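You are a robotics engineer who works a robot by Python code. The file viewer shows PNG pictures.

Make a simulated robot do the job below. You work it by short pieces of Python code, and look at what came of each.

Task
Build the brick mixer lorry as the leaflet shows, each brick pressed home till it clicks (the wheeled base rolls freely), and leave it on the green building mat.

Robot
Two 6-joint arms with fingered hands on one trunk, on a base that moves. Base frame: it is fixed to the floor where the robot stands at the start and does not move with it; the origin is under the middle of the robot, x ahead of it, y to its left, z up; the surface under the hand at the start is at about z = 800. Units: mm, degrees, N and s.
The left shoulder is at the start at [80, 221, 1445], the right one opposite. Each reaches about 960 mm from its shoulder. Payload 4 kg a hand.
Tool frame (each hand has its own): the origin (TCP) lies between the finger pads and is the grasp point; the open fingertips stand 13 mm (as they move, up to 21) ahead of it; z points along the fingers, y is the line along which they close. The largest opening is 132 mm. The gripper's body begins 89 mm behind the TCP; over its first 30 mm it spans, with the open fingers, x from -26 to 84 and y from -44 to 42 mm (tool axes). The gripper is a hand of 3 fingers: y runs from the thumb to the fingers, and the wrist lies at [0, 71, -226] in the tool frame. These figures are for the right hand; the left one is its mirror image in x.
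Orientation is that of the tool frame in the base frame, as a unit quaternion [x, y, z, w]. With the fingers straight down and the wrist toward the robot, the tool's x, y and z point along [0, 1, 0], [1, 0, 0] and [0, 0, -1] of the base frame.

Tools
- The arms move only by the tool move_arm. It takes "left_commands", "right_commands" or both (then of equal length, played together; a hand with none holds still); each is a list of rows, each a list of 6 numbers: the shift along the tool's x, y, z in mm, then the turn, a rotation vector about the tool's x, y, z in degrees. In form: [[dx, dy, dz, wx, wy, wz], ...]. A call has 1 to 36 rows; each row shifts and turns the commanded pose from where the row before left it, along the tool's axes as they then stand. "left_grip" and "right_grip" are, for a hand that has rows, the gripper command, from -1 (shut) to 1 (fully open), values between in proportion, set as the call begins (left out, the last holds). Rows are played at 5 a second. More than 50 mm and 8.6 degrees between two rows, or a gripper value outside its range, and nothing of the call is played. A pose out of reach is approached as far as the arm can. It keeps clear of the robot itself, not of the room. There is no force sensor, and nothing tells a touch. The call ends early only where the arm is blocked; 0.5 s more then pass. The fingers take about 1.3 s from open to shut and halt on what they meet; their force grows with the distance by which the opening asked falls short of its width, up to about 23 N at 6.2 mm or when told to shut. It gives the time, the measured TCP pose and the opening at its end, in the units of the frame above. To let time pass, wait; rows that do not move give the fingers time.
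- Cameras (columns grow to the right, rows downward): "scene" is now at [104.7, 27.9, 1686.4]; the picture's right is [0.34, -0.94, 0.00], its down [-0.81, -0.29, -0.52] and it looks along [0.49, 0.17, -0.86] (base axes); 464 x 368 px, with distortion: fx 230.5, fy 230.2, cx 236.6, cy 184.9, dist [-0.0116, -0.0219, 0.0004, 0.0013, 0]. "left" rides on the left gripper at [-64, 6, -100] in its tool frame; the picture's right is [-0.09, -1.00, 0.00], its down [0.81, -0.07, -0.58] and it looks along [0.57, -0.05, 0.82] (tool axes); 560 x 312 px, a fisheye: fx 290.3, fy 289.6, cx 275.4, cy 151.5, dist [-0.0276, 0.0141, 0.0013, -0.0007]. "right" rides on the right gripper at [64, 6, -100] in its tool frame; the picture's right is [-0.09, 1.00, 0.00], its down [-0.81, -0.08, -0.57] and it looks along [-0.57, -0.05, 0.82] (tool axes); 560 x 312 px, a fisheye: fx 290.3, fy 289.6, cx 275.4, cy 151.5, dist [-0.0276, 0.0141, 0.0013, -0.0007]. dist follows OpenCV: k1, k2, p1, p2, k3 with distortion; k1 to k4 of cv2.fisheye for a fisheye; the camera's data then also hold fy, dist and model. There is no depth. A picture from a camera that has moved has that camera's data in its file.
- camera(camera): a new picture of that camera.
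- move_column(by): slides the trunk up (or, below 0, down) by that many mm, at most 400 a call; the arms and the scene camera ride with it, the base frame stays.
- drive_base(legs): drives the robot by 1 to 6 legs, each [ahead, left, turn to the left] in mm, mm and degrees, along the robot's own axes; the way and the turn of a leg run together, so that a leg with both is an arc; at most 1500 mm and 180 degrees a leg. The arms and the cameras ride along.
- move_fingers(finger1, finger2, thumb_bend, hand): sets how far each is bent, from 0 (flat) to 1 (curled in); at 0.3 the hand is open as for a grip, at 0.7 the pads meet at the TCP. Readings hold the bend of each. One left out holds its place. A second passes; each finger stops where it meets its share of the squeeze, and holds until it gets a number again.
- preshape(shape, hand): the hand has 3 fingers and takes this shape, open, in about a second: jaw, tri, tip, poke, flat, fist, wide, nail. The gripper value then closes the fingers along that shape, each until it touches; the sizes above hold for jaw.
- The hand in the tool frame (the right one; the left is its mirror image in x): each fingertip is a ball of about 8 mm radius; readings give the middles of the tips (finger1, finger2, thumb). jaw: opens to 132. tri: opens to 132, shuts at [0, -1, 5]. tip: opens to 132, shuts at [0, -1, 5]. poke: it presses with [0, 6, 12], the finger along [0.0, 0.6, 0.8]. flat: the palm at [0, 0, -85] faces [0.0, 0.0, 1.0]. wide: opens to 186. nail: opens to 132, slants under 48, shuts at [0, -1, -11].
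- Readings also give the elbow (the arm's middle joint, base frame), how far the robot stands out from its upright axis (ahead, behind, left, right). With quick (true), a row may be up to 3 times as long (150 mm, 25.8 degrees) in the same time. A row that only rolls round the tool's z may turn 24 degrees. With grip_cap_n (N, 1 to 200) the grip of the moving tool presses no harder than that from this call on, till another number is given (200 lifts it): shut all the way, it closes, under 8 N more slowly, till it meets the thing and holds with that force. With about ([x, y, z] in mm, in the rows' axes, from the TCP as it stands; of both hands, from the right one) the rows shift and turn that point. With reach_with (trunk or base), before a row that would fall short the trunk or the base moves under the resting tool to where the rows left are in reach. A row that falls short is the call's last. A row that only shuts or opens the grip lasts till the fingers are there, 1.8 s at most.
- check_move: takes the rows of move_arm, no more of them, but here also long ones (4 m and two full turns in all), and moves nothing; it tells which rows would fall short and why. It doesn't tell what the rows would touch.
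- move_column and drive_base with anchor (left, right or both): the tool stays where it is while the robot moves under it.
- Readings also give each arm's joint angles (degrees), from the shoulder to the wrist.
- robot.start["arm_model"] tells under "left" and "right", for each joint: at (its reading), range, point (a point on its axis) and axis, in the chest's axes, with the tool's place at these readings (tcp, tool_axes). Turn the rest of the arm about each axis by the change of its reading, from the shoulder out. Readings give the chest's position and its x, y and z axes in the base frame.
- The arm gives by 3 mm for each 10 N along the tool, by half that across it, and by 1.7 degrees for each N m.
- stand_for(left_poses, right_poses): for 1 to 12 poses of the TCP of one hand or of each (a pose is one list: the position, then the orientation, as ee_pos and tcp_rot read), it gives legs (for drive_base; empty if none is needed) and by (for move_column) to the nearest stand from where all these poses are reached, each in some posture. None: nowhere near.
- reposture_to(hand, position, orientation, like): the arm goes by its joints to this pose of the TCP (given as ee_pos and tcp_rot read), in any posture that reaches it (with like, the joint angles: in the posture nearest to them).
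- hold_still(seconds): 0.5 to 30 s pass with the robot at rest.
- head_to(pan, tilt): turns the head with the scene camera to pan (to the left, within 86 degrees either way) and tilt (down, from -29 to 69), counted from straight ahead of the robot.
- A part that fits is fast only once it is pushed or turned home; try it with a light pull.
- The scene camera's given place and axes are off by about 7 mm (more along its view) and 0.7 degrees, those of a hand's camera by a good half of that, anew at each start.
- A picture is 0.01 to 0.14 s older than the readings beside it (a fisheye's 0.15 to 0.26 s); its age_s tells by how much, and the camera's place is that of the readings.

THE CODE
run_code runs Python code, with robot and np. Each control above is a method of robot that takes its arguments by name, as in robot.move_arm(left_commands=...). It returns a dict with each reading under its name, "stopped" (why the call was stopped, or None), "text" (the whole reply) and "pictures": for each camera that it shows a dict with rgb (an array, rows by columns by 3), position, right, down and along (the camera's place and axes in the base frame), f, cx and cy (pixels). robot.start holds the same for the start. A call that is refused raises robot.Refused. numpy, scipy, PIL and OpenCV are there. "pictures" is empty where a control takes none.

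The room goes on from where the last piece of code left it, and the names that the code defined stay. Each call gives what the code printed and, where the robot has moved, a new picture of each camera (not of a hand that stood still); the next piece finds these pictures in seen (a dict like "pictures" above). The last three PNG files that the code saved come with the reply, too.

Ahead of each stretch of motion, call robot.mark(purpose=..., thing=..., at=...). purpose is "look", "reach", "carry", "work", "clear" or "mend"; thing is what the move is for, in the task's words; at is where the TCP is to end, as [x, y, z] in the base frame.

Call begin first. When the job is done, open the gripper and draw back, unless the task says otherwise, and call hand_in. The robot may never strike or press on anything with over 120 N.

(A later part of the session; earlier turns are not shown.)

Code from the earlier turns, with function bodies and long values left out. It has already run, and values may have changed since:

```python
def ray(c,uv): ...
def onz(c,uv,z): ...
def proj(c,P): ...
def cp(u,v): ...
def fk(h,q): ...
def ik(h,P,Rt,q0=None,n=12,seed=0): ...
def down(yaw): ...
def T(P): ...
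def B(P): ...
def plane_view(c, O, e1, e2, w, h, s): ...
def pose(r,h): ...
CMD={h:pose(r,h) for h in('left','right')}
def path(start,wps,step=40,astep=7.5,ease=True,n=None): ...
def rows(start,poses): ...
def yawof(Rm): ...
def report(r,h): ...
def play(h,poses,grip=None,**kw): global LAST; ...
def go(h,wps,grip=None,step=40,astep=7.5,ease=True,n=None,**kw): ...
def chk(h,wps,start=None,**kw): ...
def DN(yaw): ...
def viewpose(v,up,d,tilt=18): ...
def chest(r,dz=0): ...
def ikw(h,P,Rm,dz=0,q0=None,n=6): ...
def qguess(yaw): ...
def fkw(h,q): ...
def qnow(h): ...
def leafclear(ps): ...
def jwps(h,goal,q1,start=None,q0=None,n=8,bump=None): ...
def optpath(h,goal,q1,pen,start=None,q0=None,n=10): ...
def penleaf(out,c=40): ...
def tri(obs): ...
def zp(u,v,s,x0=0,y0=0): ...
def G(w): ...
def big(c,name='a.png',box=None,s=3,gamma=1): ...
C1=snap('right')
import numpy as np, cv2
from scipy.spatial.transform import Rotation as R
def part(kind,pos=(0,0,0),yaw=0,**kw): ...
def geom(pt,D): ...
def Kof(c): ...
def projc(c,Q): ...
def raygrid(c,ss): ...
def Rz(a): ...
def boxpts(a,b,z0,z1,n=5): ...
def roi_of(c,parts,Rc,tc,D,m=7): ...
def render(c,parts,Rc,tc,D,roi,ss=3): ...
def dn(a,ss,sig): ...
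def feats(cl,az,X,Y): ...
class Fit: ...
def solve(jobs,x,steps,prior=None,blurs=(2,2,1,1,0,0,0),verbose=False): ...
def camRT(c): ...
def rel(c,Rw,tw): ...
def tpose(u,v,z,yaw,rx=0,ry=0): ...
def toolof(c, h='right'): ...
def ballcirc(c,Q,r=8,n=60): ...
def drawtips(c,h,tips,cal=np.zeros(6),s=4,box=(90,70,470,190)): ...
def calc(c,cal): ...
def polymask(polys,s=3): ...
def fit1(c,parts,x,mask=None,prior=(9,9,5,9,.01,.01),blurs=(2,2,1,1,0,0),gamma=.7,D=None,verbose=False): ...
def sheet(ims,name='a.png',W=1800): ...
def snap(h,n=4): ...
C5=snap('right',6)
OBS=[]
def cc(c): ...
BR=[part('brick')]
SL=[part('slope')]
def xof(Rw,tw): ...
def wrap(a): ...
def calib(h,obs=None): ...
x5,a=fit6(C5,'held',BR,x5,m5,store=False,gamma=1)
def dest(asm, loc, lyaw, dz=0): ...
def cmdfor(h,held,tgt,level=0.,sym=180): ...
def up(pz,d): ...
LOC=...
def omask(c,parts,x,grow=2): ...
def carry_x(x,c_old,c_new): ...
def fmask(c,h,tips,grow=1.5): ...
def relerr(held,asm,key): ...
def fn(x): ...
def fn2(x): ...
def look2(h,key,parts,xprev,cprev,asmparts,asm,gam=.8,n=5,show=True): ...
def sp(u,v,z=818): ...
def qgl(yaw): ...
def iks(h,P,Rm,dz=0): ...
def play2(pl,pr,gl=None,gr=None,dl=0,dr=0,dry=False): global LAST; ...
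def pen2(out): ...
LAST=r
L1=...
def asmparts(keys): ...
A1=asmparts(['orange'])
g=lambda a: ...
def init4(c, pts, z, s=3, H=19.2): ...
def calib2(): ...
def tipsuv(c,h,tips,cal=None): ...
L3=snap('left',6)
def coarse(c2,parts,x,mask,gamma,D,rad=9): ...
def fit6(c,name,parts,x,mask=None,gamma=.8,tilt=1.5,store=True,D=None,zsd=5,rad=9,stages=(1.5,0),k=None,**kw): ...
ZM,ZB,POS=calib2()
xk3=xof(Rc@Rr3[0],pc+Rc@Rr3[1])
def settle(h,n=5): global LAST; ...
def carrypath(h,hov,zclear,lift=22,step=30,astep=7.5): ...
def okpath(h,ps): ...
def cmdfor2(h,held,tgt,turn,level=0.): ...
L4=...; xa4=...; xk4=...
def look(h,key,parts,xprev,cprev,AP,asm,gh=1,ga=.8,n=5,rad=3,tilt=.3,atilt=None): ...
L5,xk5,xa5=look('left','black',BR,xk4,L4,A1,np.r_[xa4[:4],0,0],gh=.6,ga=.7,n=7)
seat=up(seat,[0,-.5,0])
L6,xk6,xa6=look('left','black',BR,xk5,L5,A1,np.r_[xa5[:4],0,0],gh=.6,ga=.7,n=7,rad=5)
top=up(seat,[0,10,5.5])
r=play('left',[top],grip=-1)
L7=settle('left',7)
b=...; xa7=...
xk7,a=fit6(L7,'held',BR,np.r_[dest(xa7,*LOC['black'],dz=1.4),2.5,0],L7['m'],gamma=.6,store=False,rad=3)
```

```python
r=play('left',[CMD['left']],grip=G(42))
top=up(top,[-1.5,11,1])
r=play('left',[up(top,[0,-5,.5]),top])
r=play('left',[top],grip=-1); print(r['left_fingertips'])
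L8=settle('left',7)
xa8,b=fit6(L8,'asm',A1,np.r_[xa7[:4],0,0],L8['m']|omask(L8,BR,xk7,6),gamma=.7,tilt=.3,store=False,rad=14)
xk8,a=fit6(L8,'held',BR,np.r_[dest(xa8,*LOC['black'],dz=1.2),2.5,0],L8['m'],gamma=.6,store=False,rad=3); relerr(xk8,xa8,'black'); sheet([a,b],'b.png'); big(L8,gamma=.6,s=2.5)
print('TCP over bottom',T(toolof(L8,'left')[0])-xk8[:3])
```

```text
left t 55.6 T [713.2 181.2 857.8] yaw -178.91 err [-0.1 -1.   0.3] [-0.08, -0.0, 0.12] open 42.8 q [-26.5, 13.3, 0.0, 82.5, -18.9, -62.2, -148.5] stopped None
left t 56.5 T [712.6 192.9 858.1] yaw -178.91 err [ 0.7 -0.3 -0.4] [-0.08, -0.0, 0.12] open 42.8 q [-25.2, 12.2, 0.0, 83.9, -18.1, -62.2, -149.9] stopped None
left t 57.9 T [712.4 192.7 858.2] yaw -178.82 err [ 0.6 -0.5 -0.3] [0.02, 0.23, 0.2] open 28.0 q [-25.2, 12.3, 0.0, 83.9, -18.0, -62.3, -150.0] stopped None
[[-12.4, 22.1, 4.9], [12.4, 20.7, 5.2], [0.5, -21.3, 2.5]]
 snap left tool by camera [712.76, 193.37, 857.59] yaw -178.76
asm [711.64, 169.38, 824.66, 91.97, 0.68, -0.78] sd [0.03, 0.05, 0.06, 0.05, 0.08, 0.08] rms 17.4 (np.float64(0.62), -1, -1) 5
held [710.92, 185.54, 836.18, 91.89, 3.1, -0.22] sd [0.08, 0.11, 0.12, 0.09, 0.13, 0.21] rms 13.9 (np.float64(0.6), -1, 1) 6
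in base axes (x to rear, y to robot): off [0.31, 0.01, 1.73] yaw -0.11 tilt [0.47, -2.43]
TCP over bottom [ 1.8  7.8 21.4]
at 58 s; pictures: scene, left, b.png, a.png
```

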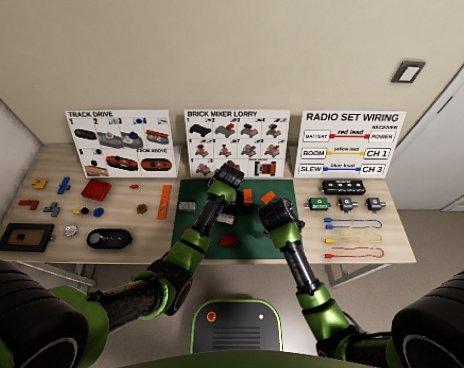

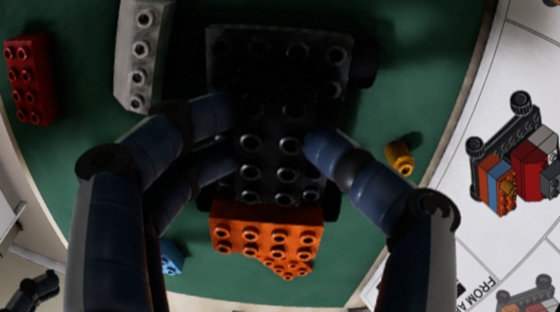

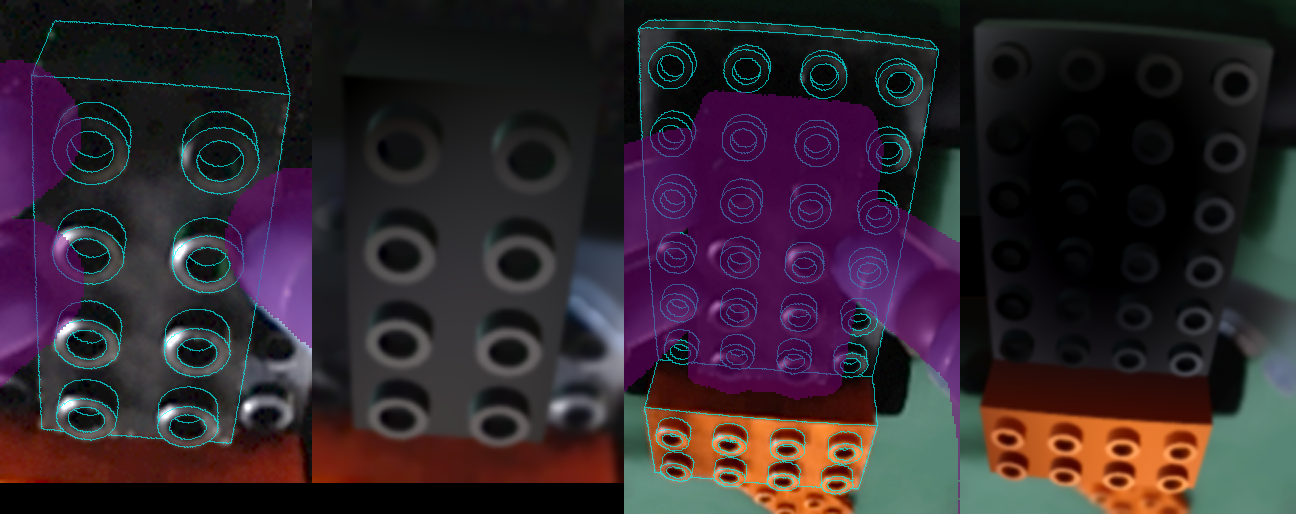

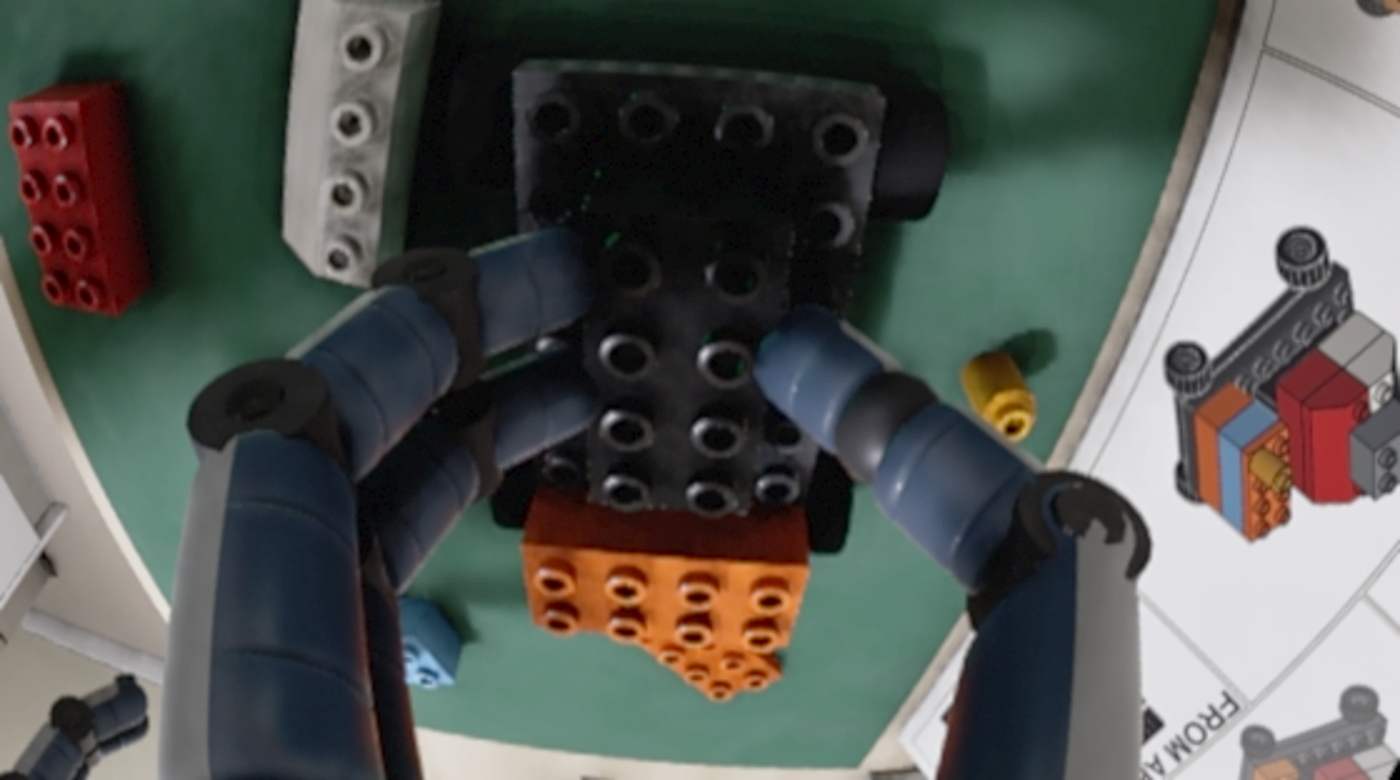

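```python
robot.mark(purpose="work",thing="black 2x4 brick",at=up(top,-3)[0].round().tolist())
r=go('left',[up(top,[-2.5,2,-19])],step=3,ease=False); print(r['left_fingertips'])
L9,xk9,xa9=look('left','black',BR,xk8,L8,A1,np.r_[xa8[:4],0,0],gh=.6,ga=.7,n=7,rad=6)
print('TCP over bottom',T(toolof(L9,'left')[0])-xk9[:3])
```

```text
left t 60.1 T [712.  193.  853.5] yaw -178.82 err [ 2.6 -2.2 14. ] [-0.2, -0.56, 0.21] open 31.1 q [-25.0, 12.2, 0.0, 82.9, -18.1, -60.5, -149.6] stopped None
[[-12.1, 21.2, 3.5], [12.1, 21.0, 4.5], [0.5, -21.3, 2.5]]
 snap left tool by camera [712.55, 194.77, 852.71] yaw -178.76
held [710.64, 186.57, 834.44, 91.96, 0.8, -0.15] sd [0.08, 0.12, 0.12, 0.09, 0.13, 0.21] rms 14.1 (np.float64(0.45), -1, 4) 10
asm [711.5, 170.05, 823.99, 92.01, 0.44, -0.14] sd [0.03, 0.05, 0.06, 0.04, 0.07, 0.07] rms 18.2 (np.float64(0.67), 0, -2) 3
in base axes (x to rear, y to robot): off [0.61, 0.24, 0.73] yaw -0.04 tilt [-0.03, -0.36]
lean [-0.0005, -0.0005, 1.0]
TCP over bottom [ 1.9  8.2 18.3]
at 61 s; pictures: scene, left, b.png, a.png
```

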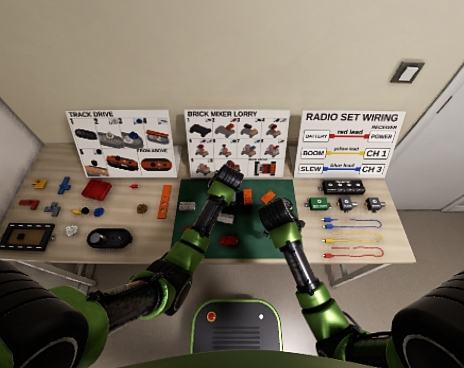

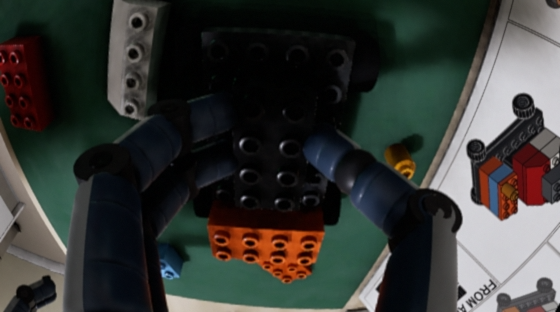

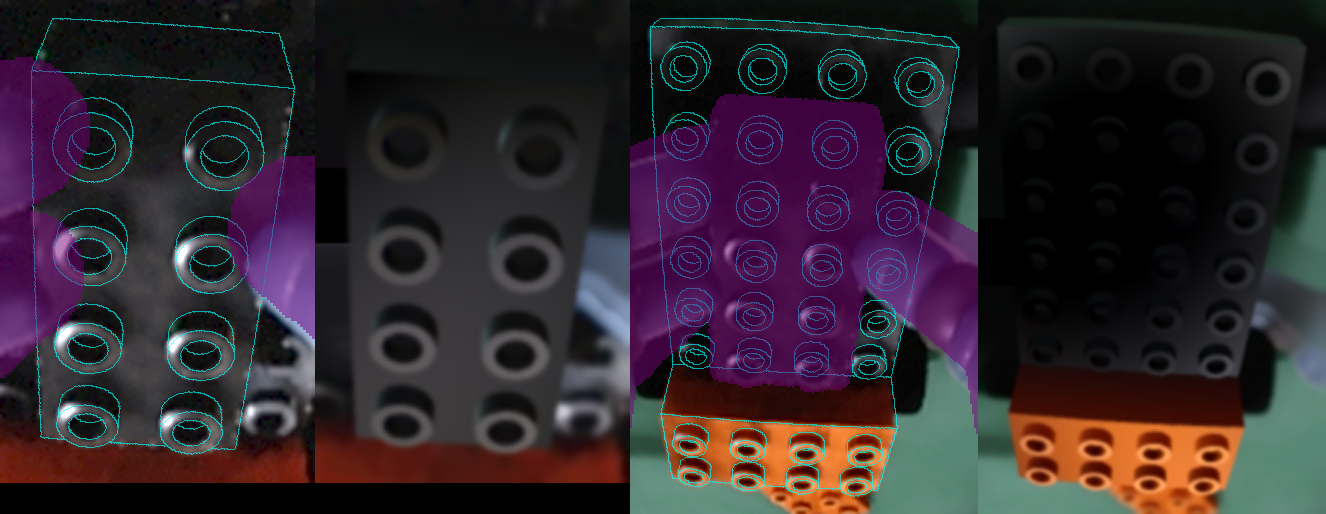

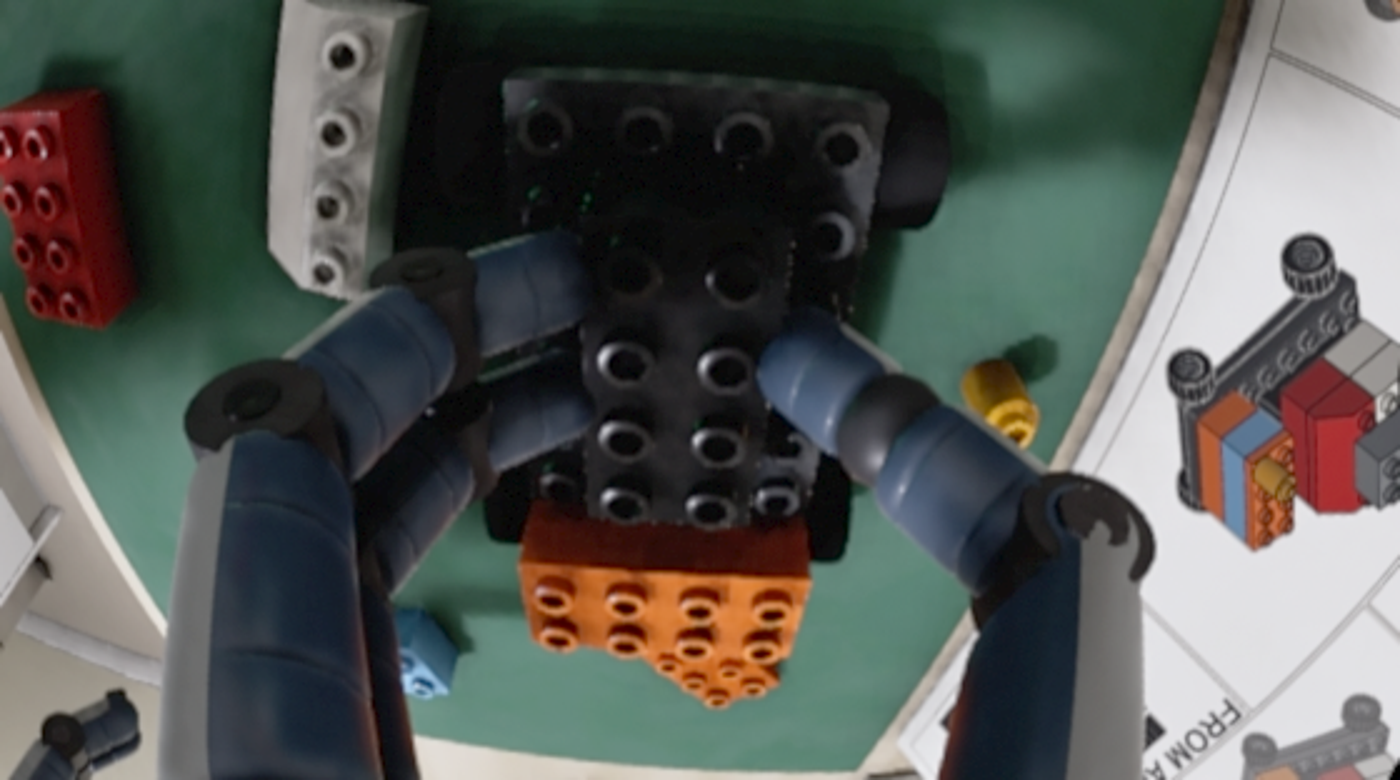

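```python
def gapof(c,held,asm,key):
    Ra,ta=tpose(*asm); Rh,th=tpose(*held); e=Ra.T@(th-ta)-np.array(LOC[key][0]); d=Ra.T@(cc(c)['position']-th-[0,0,19]); d/=np.linalg.norm(d)
    s=(e[:2]@d[:2])/(d[:2]@d[:2]+.02); print('gap with the depth bias taken out %.2f'%(e[2]-s*d[2]),'rest',np.round(e[:2]-s*d[:2],2).tolist())
gapof(L9,xk9,xa9,'black')
r=go('left',[up(top,1)],step=7,ease=False)
L10,xk10,xa10=look('left','black',BR,xk9,L9,A1,carry_x(xa9,L9,settle('left',1)) if False else np.r_[xa9[:2],xa9[2]+3,xa9[3],0,0],gh=.6,ga=.7,n=7,rad=6,tilt=1.5)
gapof(L10,xk10,xa10,'black')
xws,a=fit6(L10,'whiteS',SL,[634,214.4,801.5,-101.7],L10['m'],gamma=1,tilt=.5); xr2,b=fit6(L10,'red',BR,[540.5,200,801.5,86],L10['m'],gamma=.8,tilt=.5); sheet([a,b],'c.png')
```

```text
gap with the depth bias taken out -0.05 rest [0.03, 0.24]
left t 61.7 T [710.8 193.2 860.9] yaw -178.82 err [-1.1 -0.   1.4] [0.08, -0.01, 0.2] open 30.6 q [-25.2, 12.3, 0.0, 84.2, -18.1, -62.5, -150.0] stopped None
 snap left tool by camera [712.52, 194.14, 859.53] yaw -178.92
held [710.53, 187.18, 839.92, 91.75, 3.42, -0.4] sd [0.07, 0.12, 0.12, 0.1, 0.13, 0.19] rms 14.1 (np.float64(0.44), -1, -3) 9
asm [711.2, 170.45, 828.3, 91.81, 2.68, -0.35] sd [0.03, 0.05, 0.06, 0.04, 0.08, 0.08] rms 18.8 (np.float64(0.56), -1, 0) 5
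in base axes (x to rear, y to robot): off [1.27, 0.06, 1.22] yaw -0.06 tilt [-0.08, -0.74]
lean [0.0019, 0.0, 1.0]
gap with the depth bias taken out -0.33 rest [0.07, 0.07]
whiteS [629.74, 214.38, 803.48, -101.98, 1.67, 3.05] sd [0.08, 0.07, 0.12, 0.07, 0.11, 0.08] rms 14.3 (np.float64(0.68), -6, 2) 5
red [537.37, 198.75, 802.24, 85.21, 0.33, 0.34] sd [0.15, 0.08, 0.12, 0.18, 0.15, 0.21] rms 11.3 (np.float64(0.63), -3, 2) 8
at 62 s; pictures: scene, left, b.png, a.png, c.png
```

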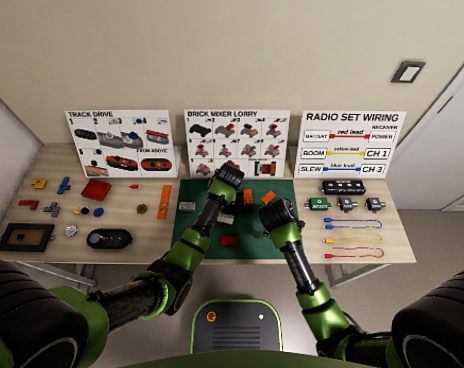

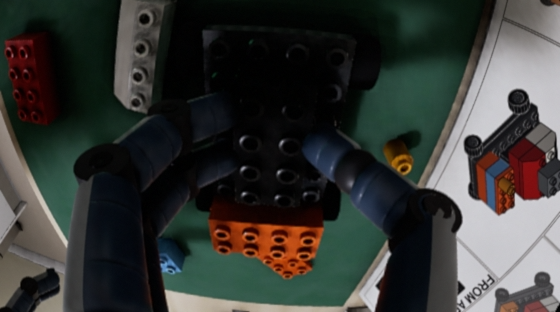

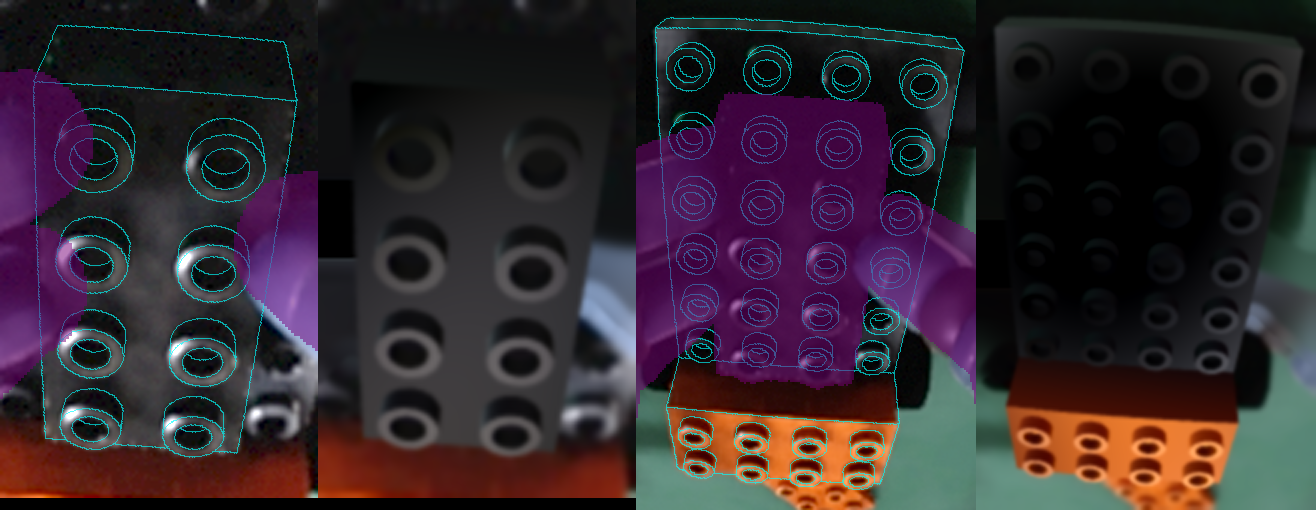

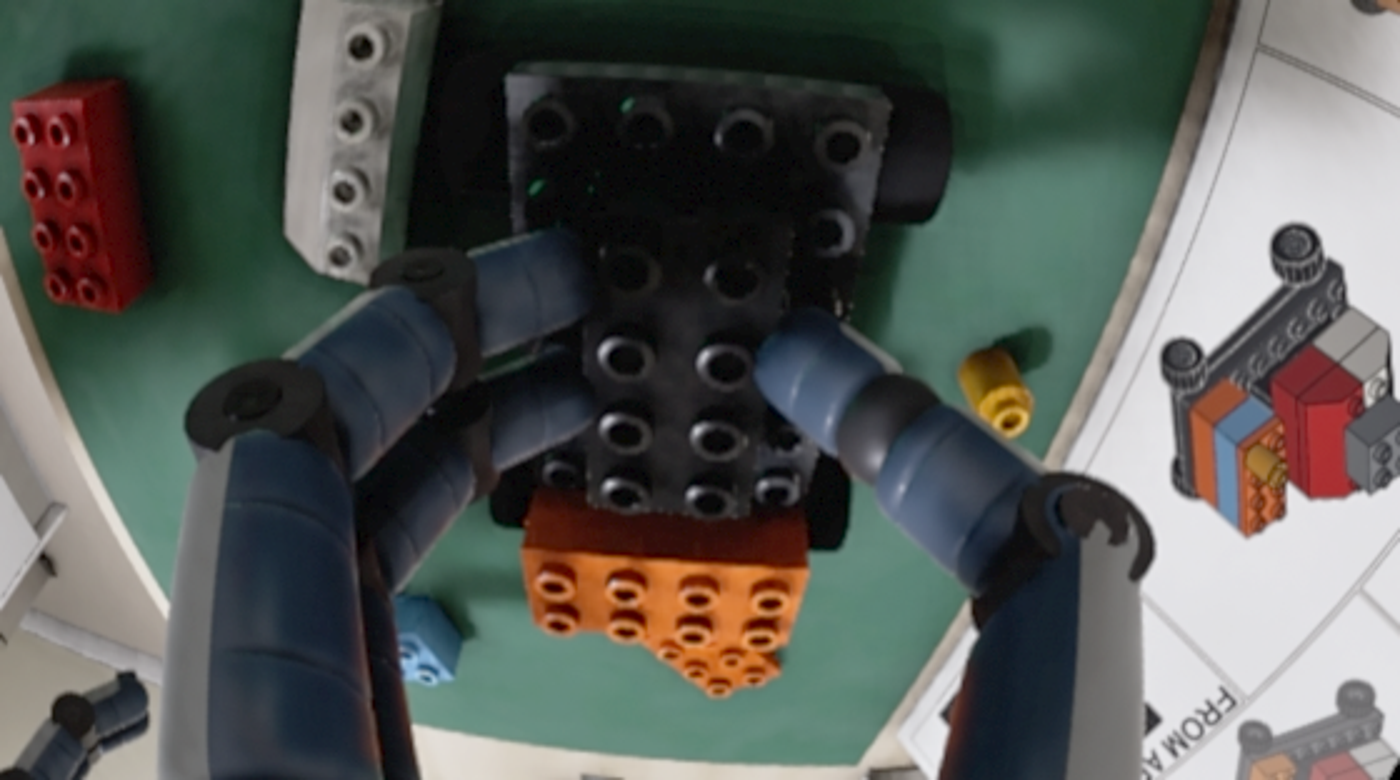

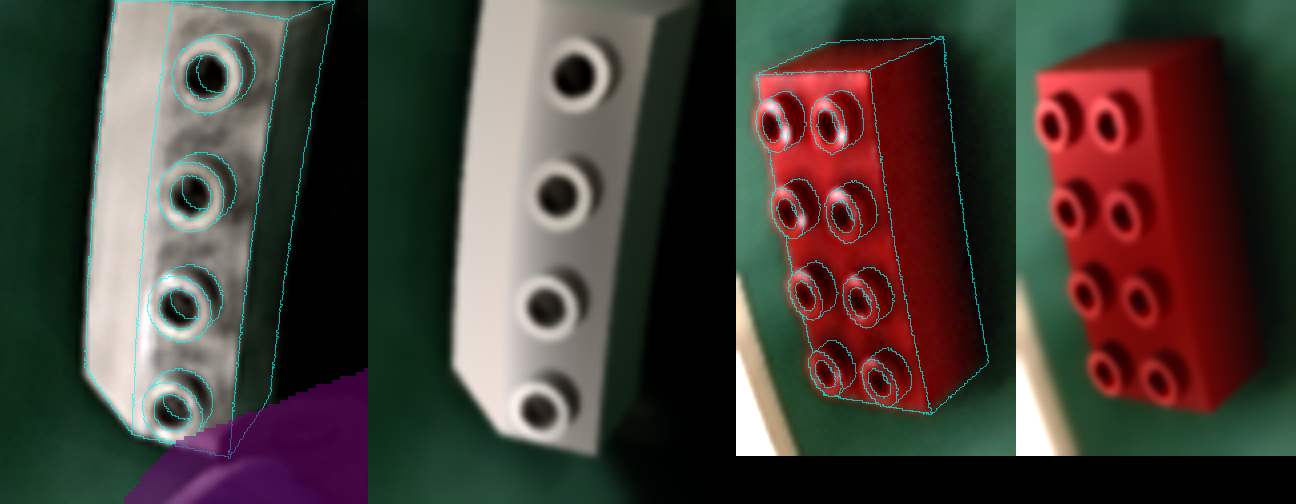

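```python
OBS[:]=[o for o in OBS if o['name']!='whiteS']
robot.mark(purpose="clear",thing="black 2x4 brick",at=up(top,30)[0].round().tolist())
r=play('left',[up(top,-4)])
r=play('left',[CMD['left']],grip=G(44))
c0=CMD['left']
HW=(B([688,374,872]),DN(268.4)); HR=(B([539,199.5,872]),DN(175.6))
PLf=path(c0,[up(c0,18),(c0[0]+B([-4,35,30]),DN(200)),HW],step=32,astep=8)
PRt=path(CMD['right'],[HR],n=8)
if okpath('left',PLf) and okpath('right',PRt):
    robot.mark(purpose="reach",thing="red and white 2x4 bricks",at=B([539,199.5,823]).round().tolist())
    r=play2(PLf,PRt,gl=G(82),gr=G(50),dr=len(PLf)-len(PRt))
    L11=settle('left'); R3=snap('right',5); R3['m']=fmask(R3,'right',LAST['right_fingertips'])
    xw,a=fit6(L11,'white',BR,POS['white'],L11['m'],gamma=1,tilt=.5,rad=14); xr,b=fit6(R3,'red',BR,[539,199.5,801,85.6],R3['m'],gamma=.8,tilt=.5,rad=14); sheet([a,b],'b.png')
```

```text
left t 62.9 T [712.1 192.8 855.4] yaw -178.82 err [ 0.3 -0.4  0.9] [0.01, 0.07, 0.2] open 30.5 q [-25.1, 12.3, 0.0, 83.4, -18.1, -61.7, -149.8] stopped None
left t 64.0 T [712.  192.7 855.4] yaw -178.82 err [ 0.2 -0.5  0.9] [0.01, 0.07, 0.2] open 43.3 q [-25.1, 12.2, 0.0, 83.4, -18.1, -61.7, -149.8] stopped None
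13 rows; bad [] J6 min -101.0 J7 max 151.0
8 rows; bad [] J6 min -80.0 J7 max 128.0
left t 67.4 T [688.3 374.5 873.8] yaw -91.61 err [0.3 0.5 1.8] [0.01, 0.11, -0.01] open 81.2 q [-10.7, 12.6, 0.0, 85.6, -40.6, -102.2, -88.3] stopped None
right t 67.4 T [537.8 200.9 871.8] yaw -184.67 err [-1.2  1.4 -0.2] [0.11, 0.23, -0.27] open 50.0 q [-47.8, -4.7, 0.0, 105.9, -31.5, -76.3, -126.9] stopped None
 snap left tool by camera [687.25, 375.58, 872.68] yaw -91.50
 snap right tool by camera [536.83, 200.49, 871.67] yaw -184.55
white [686.2, 373.95, 802.25, 88.33, 0.48, -0.16] sd [0.06, 0.05, 0.08, 0.07, 0.16, 0.14] rms 24.8 (np.float64(0.73), 0, -1) 5
red [536.78, 197.87, 800.96, 85.56, -0.04, -0.52] sd [0.09, 0.11, 0.19, 0.08, 0.2, 0.27] rms 15.5 (np.float64(0.7), 4, -3) 5
at 68 s; pictures: scene, right, left, b.png
```

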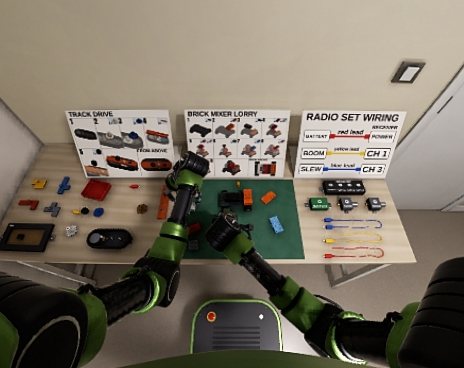

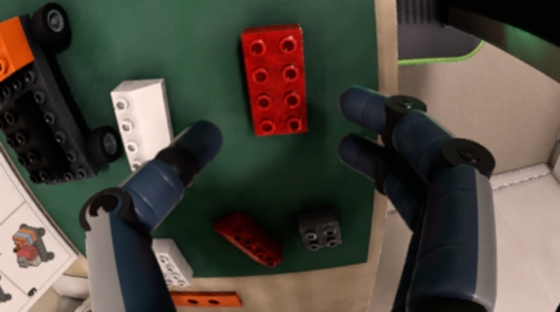

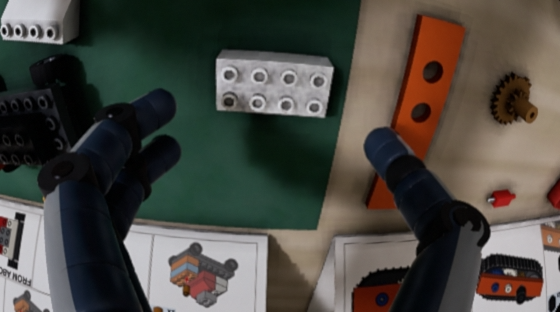

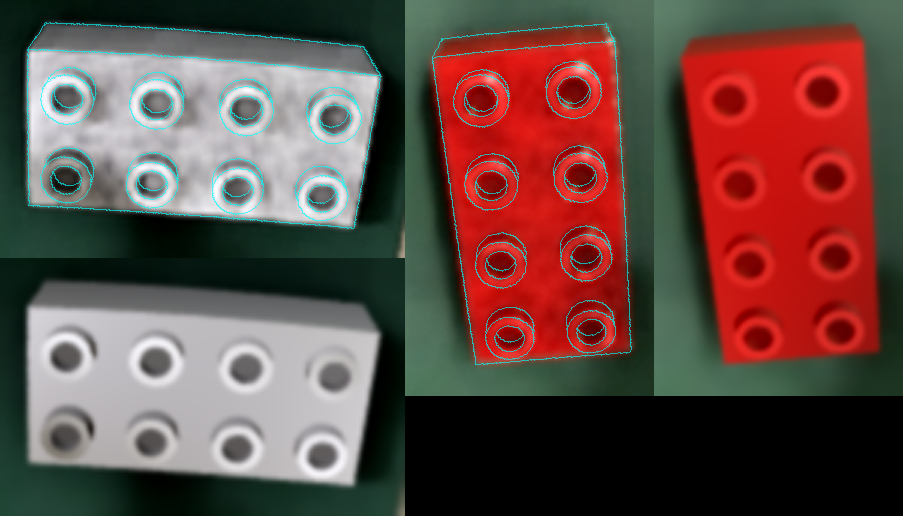

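```python
def intool(c,x):
    P,Rt=toolof(c,c['hand']); Rh,th=tpose(*x); return Rt.T@(th-P)
def rayt(c,uv,z):
    P,Rt=toolof(c,c['hand']); c2=cc(c); o=Rt.T@(c2['position']-P); d=Rt.T@ray(c2,uv)[0]; return o+d*(z-o[2])/d[2]
print('left L1',[rayt(L1,zp(*u,3),z).round(1).tolist() for u,z in(((598,323),5.4),((606,462),5.5),((1035,425),4.5))])
print('right C1',[rayt(C1,zp(*u,3),z).round(1).tolist() for u,z in(((1108,310),5.4),((1096,448),5.2),((577,418),4.3))])
print('held in tool',intool(C5,x5),intool(L3,xk3),intool(L8,xk8))
def graspcmd(h,c,x,tyaw,want):
    # command that puts the part's bottom centre at `want` in the tool frame; tyaw = tool yaw minus part yaw
    P,Rt=toolof(c,h); Rg=DN(x[3]+tyaw); Pg=B(x[:3])-Rg@np.array(want,float)
    dR=R.from_rotvec([0,0,np.radians(wrap(yawof(Rg)-yawof(Rt)))]).as_matrix()
    return CMD[h][0]+(Pg-P),dR@DN(yawof(CMD[h][1]))
```

```text
left L1 [[-9.8, 32.5, 5.4], [13.6, 32.7, 5.5], [1.7, -29.8, 4.5]]
right C1 [[11.0, 39.3, 5.4], [-12.1, 39.2, 5.2], [0.4, -37.4, 4.3]]
held in tool [-1.  -0.1 17.4] [-4.1  1.2 19.4] [ 7.8  1.2 21.5]
at 68 s; pictures: none, as the robot has not moved
```

```python
GW=graspcmd('left',L11,xw,180,[4.2,1.4,22]); GR=graspcmd('right',R3,xr,90,[-.3,-.1,21.7])
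print(T(GW[0]),yawof(GW[1]),T(GR[0]),yawof(GR[1]))
r=play2(path(CMD['left'],[up(GW,25),GW],n=4),path(CMD['right'],[up(GR,25),GR],n=4))
L12=settle('left',4); R4=snap('right',4); R4['m']=fmask(R4,'right',LAST['right_fingertips'])
xw2,a=fit6(L12,'white',BR,xw,L12['m'],gamma=1,tilt=.5,rad=10); xr2,b=fit6(R4,'red',BR,xr,R4['m'],gamma=.8,tilt=.5,rad=10); sheet([a,b],'b.png')
print(intool(L12,xw2),intool(R4,xr2))
```

```text
[682.8 373.9 823.6] -91.77063197730992 [538.8 196.6 823. ] -184.2943602135562
left t 69.3 T [681.3 372.5 823.6] yaw -91.61 err [-1.5 -1.4  0. ] [0.01, 0.11, 0.16] open 81.2 q [-10.9, 11.9, 0.0, 78.3, -39.7, -96.1, -82.9] stopped None
right t 69.3 T [537.8 198.4 822.7] yaw -184.67 err [-1.   1.8 -0.3] [0.11, 0.23, -0.38] open 50.0 q [-47.4, -5.0, 0.0, 97.9, -32.8, -69.0, -122.6] stopped None
 snap left tool by camera [681.81, 374.01, 823.36] yaw -91.45
 snap right tool by camera [538.59, 198.43, 822.26] yaw -184.63
white [687.49, 373.19, 801.88, 88.66, 0.37, -0.34] sd [0.04, 0.03, 0.05, 0.06, 0.1, 0.09] rms 24.2 (np.float64(0.75), -2, 2) 4
red [537.7, 198.66, 801.37, 85.53, 0.16, -0.77] sd [0.05, 0.05, 0.07, 0.04, 0.09, 0.15] rms 14.0 (np.float64(0.77), -2, 2) 4
[ 5.7  0.7 21.5] [-0.1  0.8 20.9]
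at 70 s; pictures: scene, right, left, b.png
```

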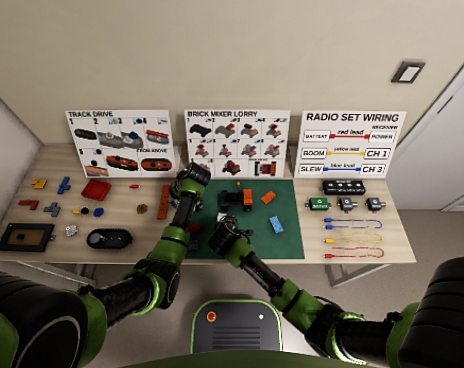

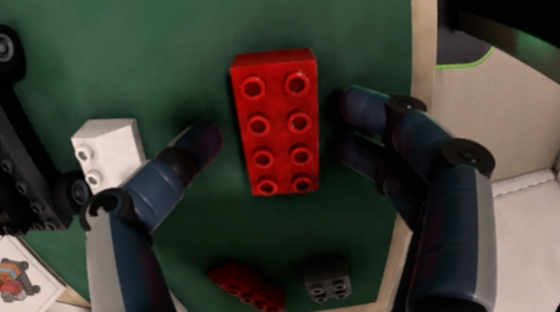

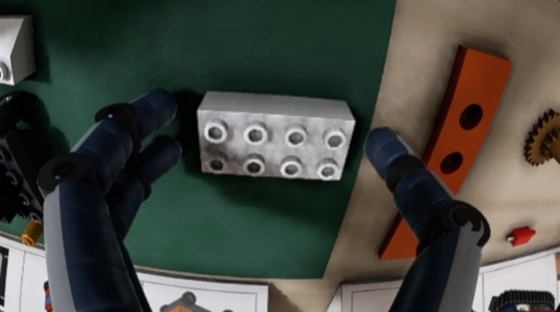

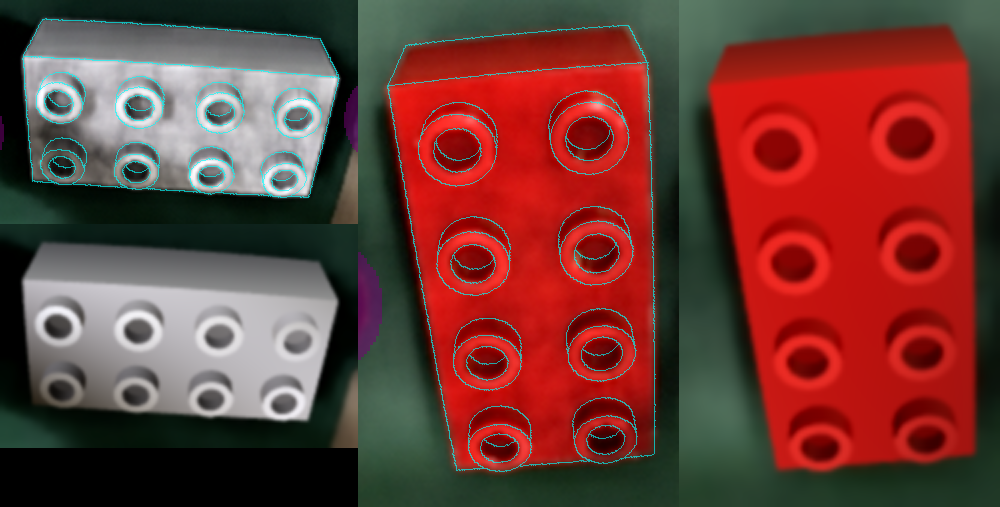

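```python
GW=graspcmd('left',L12,xw2,180,[3.9,1.4,22])
r=play('left',[GW])
r=play2([CMD['left']],[CMD['right']],gl=-1,gr=-1); print(r['left_fingertips'],r['right_fingertips'])
L13=settle('left',4); R5=snap('right',4); R5['m']=fmask(R5,'right',LAST['right_fingertips'])
xw3,a=fit6(L13,'held',BR,xw2,L13['m'],gamma=1,store=False,rad=7); xr3,b=fit6(R5,'held',BR,xr2,R5['m'],gamma=.8,store=False,rad=7); sheet([a,b],'b.png')
print(intool(L13,xw3),intool(R5,xr3))
```

```text
left t 70.3 T [684.2 373.5 824.2] yaw -91.61 err [-0.4 -1.1  0.1] [-0.1, 0.13, 0.05] open 81.2 q [-10.7, 12.2, 0.0, 77.9, -39.7, -96.0, -83.0] stopped None
left t 72.3 T [684.2 373.4 824.2] yaw -91.61 err [-0.4 -1.2  0.1] [-0.1, 0.13, 0.05] open 57.8 q [-10.7, 12.2, 0.0, 78.0, -39.7, -96.0, -83.0] stopped None
right t 72.3 T [537.8 198.3 822.7] yaw -184.67 err [-1.   1.7 -0.3] [0.11, 0.23, -0.38] open 28.8 q [-47.4, -5.0, 0.0, 97.9, -32.8, -69.0, -122.6] stopped None
[[-11.8, 38.7, 4.6], [12.3, 38.9, 5.5], [-0.3, -37.9, 4.4]] [[12.6, 22.9, 4.8], [-12.3, 23.3, 5.1], [0.1, -19.6, 3.0]]
 snap left tool by camera [683.37, 376.14, 824.99] yaw -91.51
 snap right tool by camera [538.59, 198.43, 822.26] yaw -184.62
held [687.31, 373.79, 803.47, 88.45, 1.44, -0.3] sd [0.06, 0.04, 0.07, 0.07, 0.12, 0.1] rms 24.6 (np.float64(0.68), 1, 2) 5
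held [536.77, 198.64, 802.42, 84.9, -0.66, -3.22] sd [0.07, 0.06, 0.08, 0.06, 0.1, 0.18] rms 15.2 (np.float64(0.66), 5, 1) 6
[ 4.   2.3 21.5] [-0.   1.8 19.8]
at 73 s; pictures: scene, right, left, b.png
```

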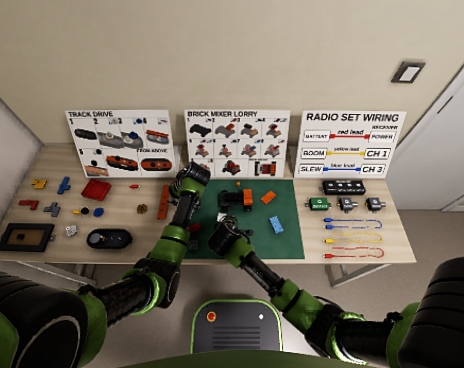

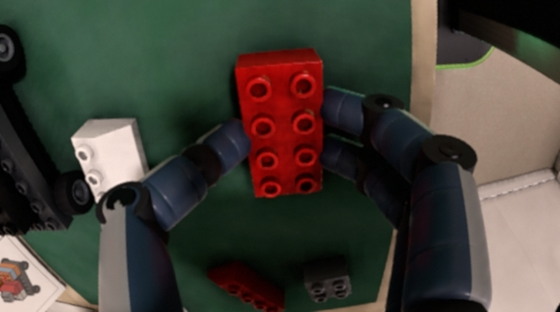

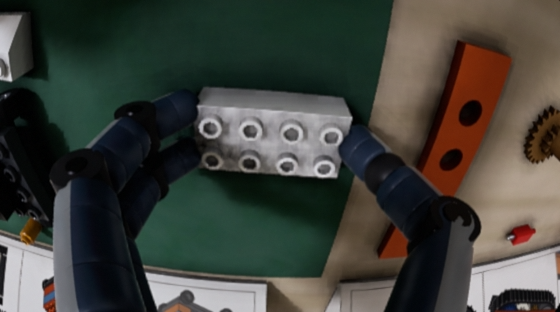

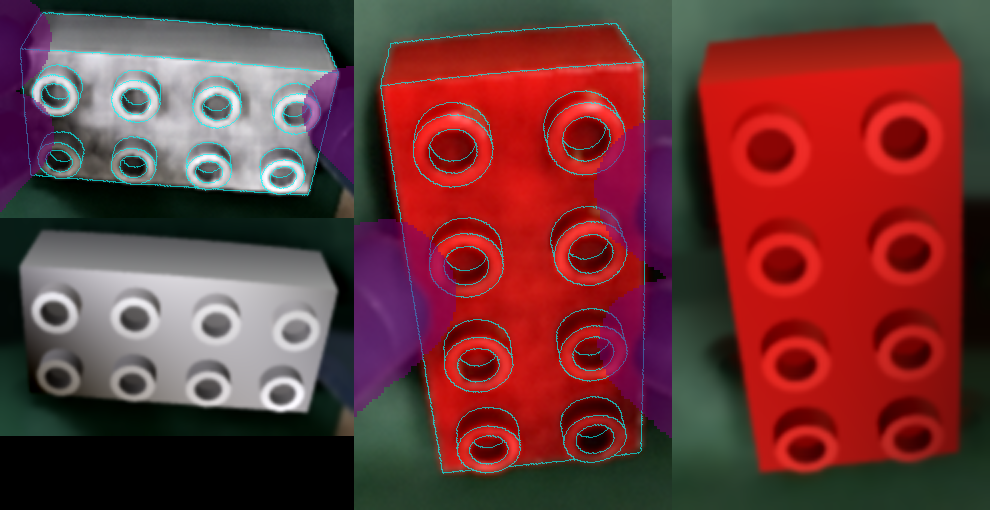

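```python
A2=asmparts(['orange','black']); ASM=np.array([713,170,823,91.8])
hov=cmdfor2('right',xr3,dest(ASM,*LOC['red'],dz=13),-84,level=.8); print(T(hov[0]),yawof(hov[1]))
PRt=carrypath('right',hov,884,step=30,astep=8)
c0=CMD['left']; WL=(B([705,380,890]),DN(182))
PLf=path(c0,[up(c0,22),(c0[0]+B([4,2,45]),DN(245)),WL],step=30,astep=8)
if okpath('left',PLf) and okpath('right',PRt):
    robot.mark(purpose="carry",thing="red 2x4 brick",at=up(hov,-13)[0].round().tolist())
    r=play2(PLf,PRt,dr=1)
    R6,xr4,xa=look('right','red',BR,xr3,R5,A2,ASM,gh=.8,ga=.7,n=6,rad=5)
```

```text
[711.1 166.8 885.2] 92.61698664490386
13 rows; bad [12] J6 min -98.0 J7 max 172.0
at 73 s; pictures: none, as the robot has not moved
```

```python
WL=(B([700,385,890]),DN(205))
PLf=path(c0,[up(c0,22),(c0[0]+B([4,2,45]),DN(248)),WL],step=30,astep=8)
if okpath('left',PLf) and okpath('right',PRt):
    robot.mark(purpose="carry",thing="red 2x4 brick",at=up(hov,-13)[0].round().tolist())
    r=play2(PLf,PRt)
    R6,xr4,xa=look('right','red',BR,xr3,R5,A2,ASM,gh=.8,ga=.7,n=6,rad=5)
```

```text
10 rows; bad [] J6 min -98.0 J7 max 149.0
13 rows; bad [] J6 min -109.0 J7 max 125.0
left t 76.8 T [700.7 385.6 888.3] yaw -154.77 err [ 0.7  0.6 -1.7] [0.02, -0.16, 0.23] open 57.8 q [-4.8, 3.8, 0.0, 99.5, -20.2, -68.4, -148.4] stopped None
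right t 76.8 T [713.2 167.5 885.2] yaw 92.65 err [ 2.1  0.7 -0. ] [0.25, 0.26, 0.04] open 28.8 q [-30.3, 27.9, 0.0, 65.5, -34.4, -108.9, -69.1] stopped None
 snap right tool by camera [714.0, 166.48, 883.16] yaw 92.60
held [713.35, 169.31, 863.49, 2.43, 1.83, 2.13] sd [0.05, 0.05, 0.07, 0.05, 0.16, 0.09] rms 17.6 (np.float64(0.64), -2, 0) 5
asm [714.87, 170.8, 822.63, 92.45, -0.16, -0.54] sd [0.05, 0.04, 0.09, 0.05, 0.09, 0.12] rms 19.4 (np.float64(0.6), 2, 3) 7
in base axes (x to rear, y to robot): off [-1.56, 1.19, 12.08] yaw 0.03 tilt [2.58, -2.11]
lean [0.0024, 0.0011, 1.0]
at 77 s; pictures: scene, right, left, b.png, a.png
```

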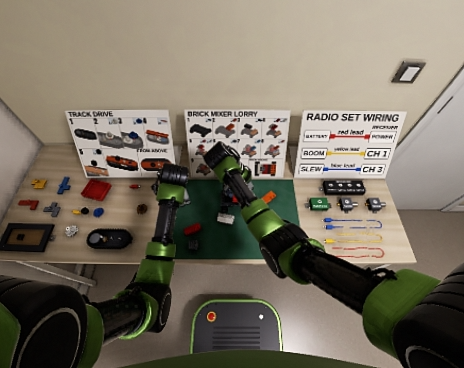

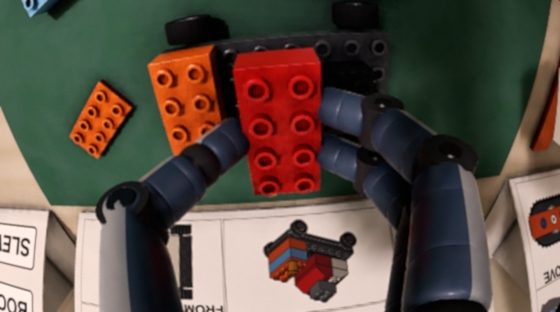

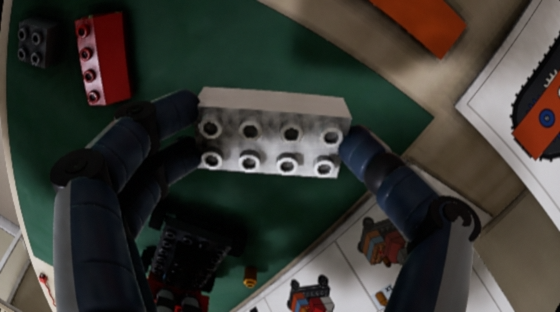

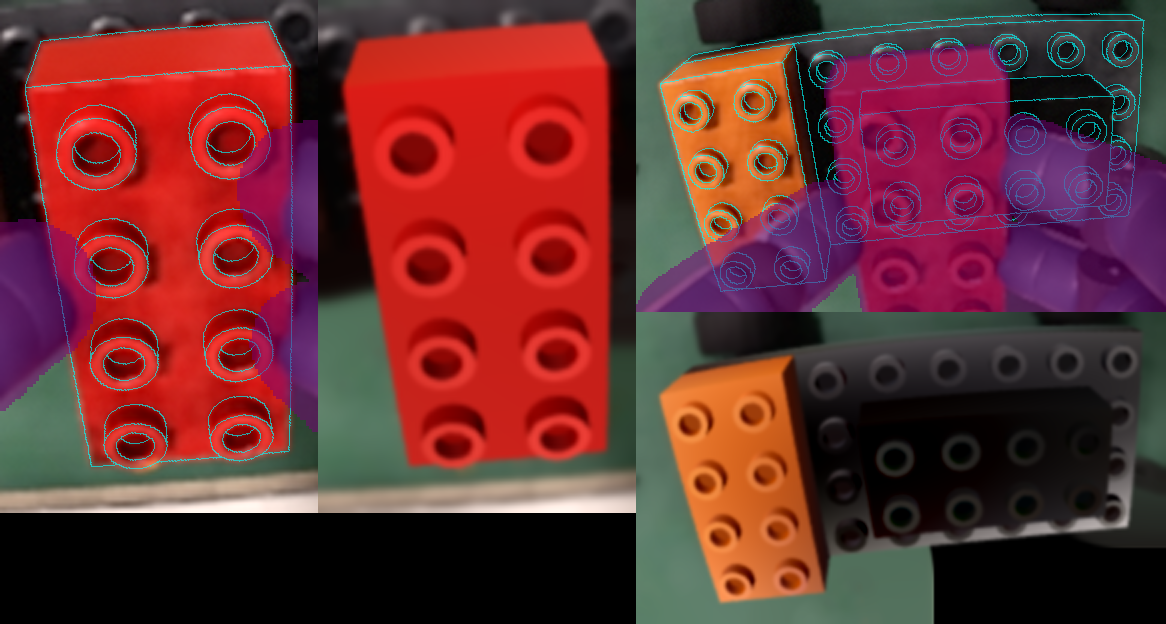

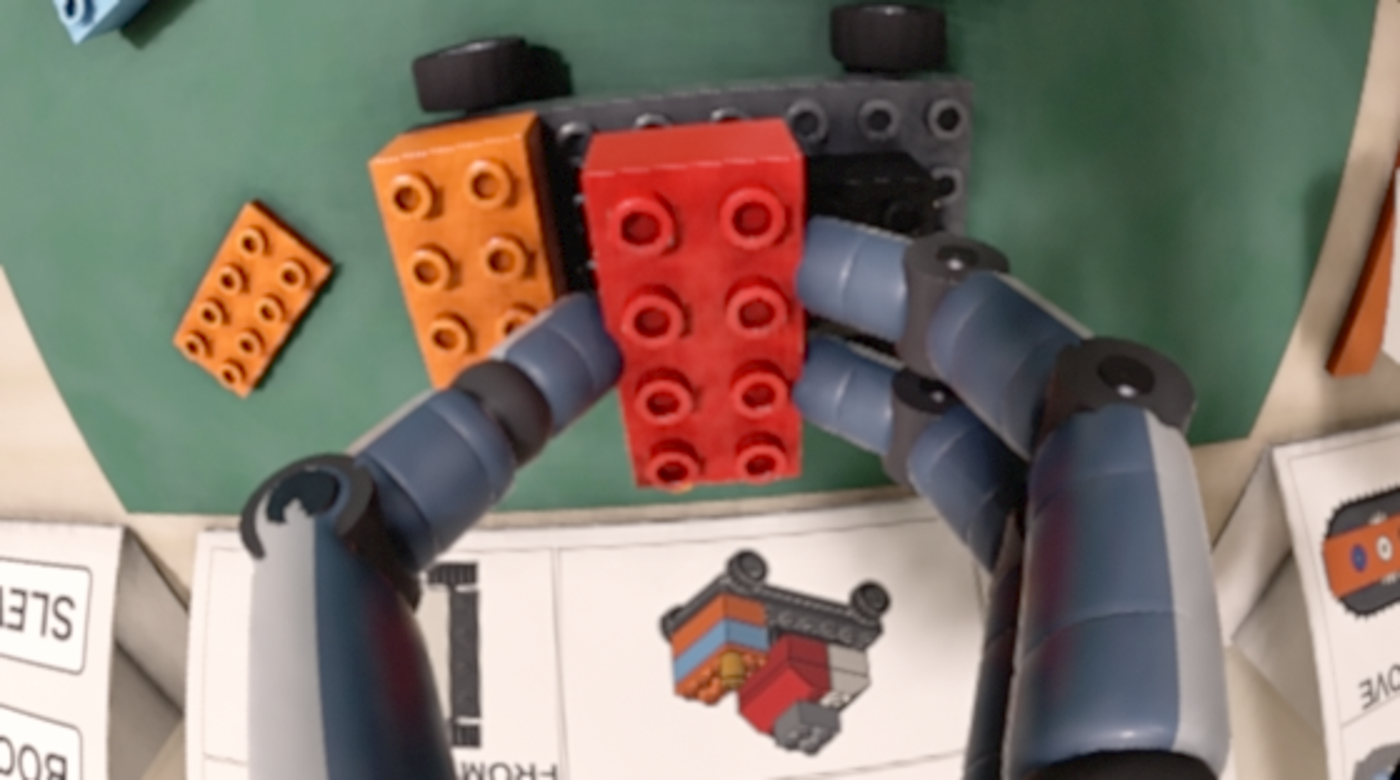

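```python
def seatcmd(h,held,asm,key,level=.9):
    # relative to the assembly as seen in the same picture (its small tilt is the camera's)
    Ra,ta=tpose(*asm); Rh,th=tpose(*held); Rr=Ra.T@Rh; yw=np.degrees(np.arctan2(Rr[1,0],Rr[0,0]))
    k=np.round((yw-LOC[key][1])/90)*90+LOC[key][1]; Rg=Ra@Rz(k); w=R.from_matrix(Rg@Rh.T).as_rotvec(); w[:2]*=level
    dR=R.from_rotvec(w).as_matrix(); tg=ta+Ra@np.array(LOC[key][0])
    return tg+dR@(CMD[h][0]-th),dR@CMD[h][1]
seat=seatcmd('right',xr4,xa,'red')
robot.mark(purpose="work",thing="red 2x4 brick",at=seat[0].round().tolist())
r=go('right',[up(seat,8),up(seat,2.5)],step=3.5,ease=False)
R7,xr5,xa=look('right','red',BR,xr4,R6,A2,np.r_[xa[:4],0,0],gh=.8,ga=.7,n=6,rad=4)
```

```text
right t 78.3 T [713.3 169.  875.4] yaw 92.66 err [ 1.8  0.  -0.2] [0.17, 0.37, -0.02] open 28.8 q [-31.8, 27.6, 0.0, 64.2, -36.5, -107.6, -66.4] stopped None
 snap right tool by camera [713.28, 170.58, 875.53] yaw 92.60
held [713.44, 172.76, 855.98, 2.36, 0.1, -0.17] sd [0.06, 0.06, 0.07, 0.05, 0.16, 0.09] rms 17.9 (np.float64(0.68), 0, 0) 4
asm [714.39, 172.1, 823.37, 92.4, -0.2, -0.43] sd [0.04, 0.04, 0.08, 0.04, 0.09, 0.11] rms 19.6 (np.float64(0.6), 2, -1) 8
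in base axes (x to rear, y to robot): off [0.57, 0.68, 3.82] yaw -0.04 tilt [0.25, -0.31]
lean [0.0018, 0.001, 1.0]
at 79 s; pictures: scene, right, b.png, a.png
```

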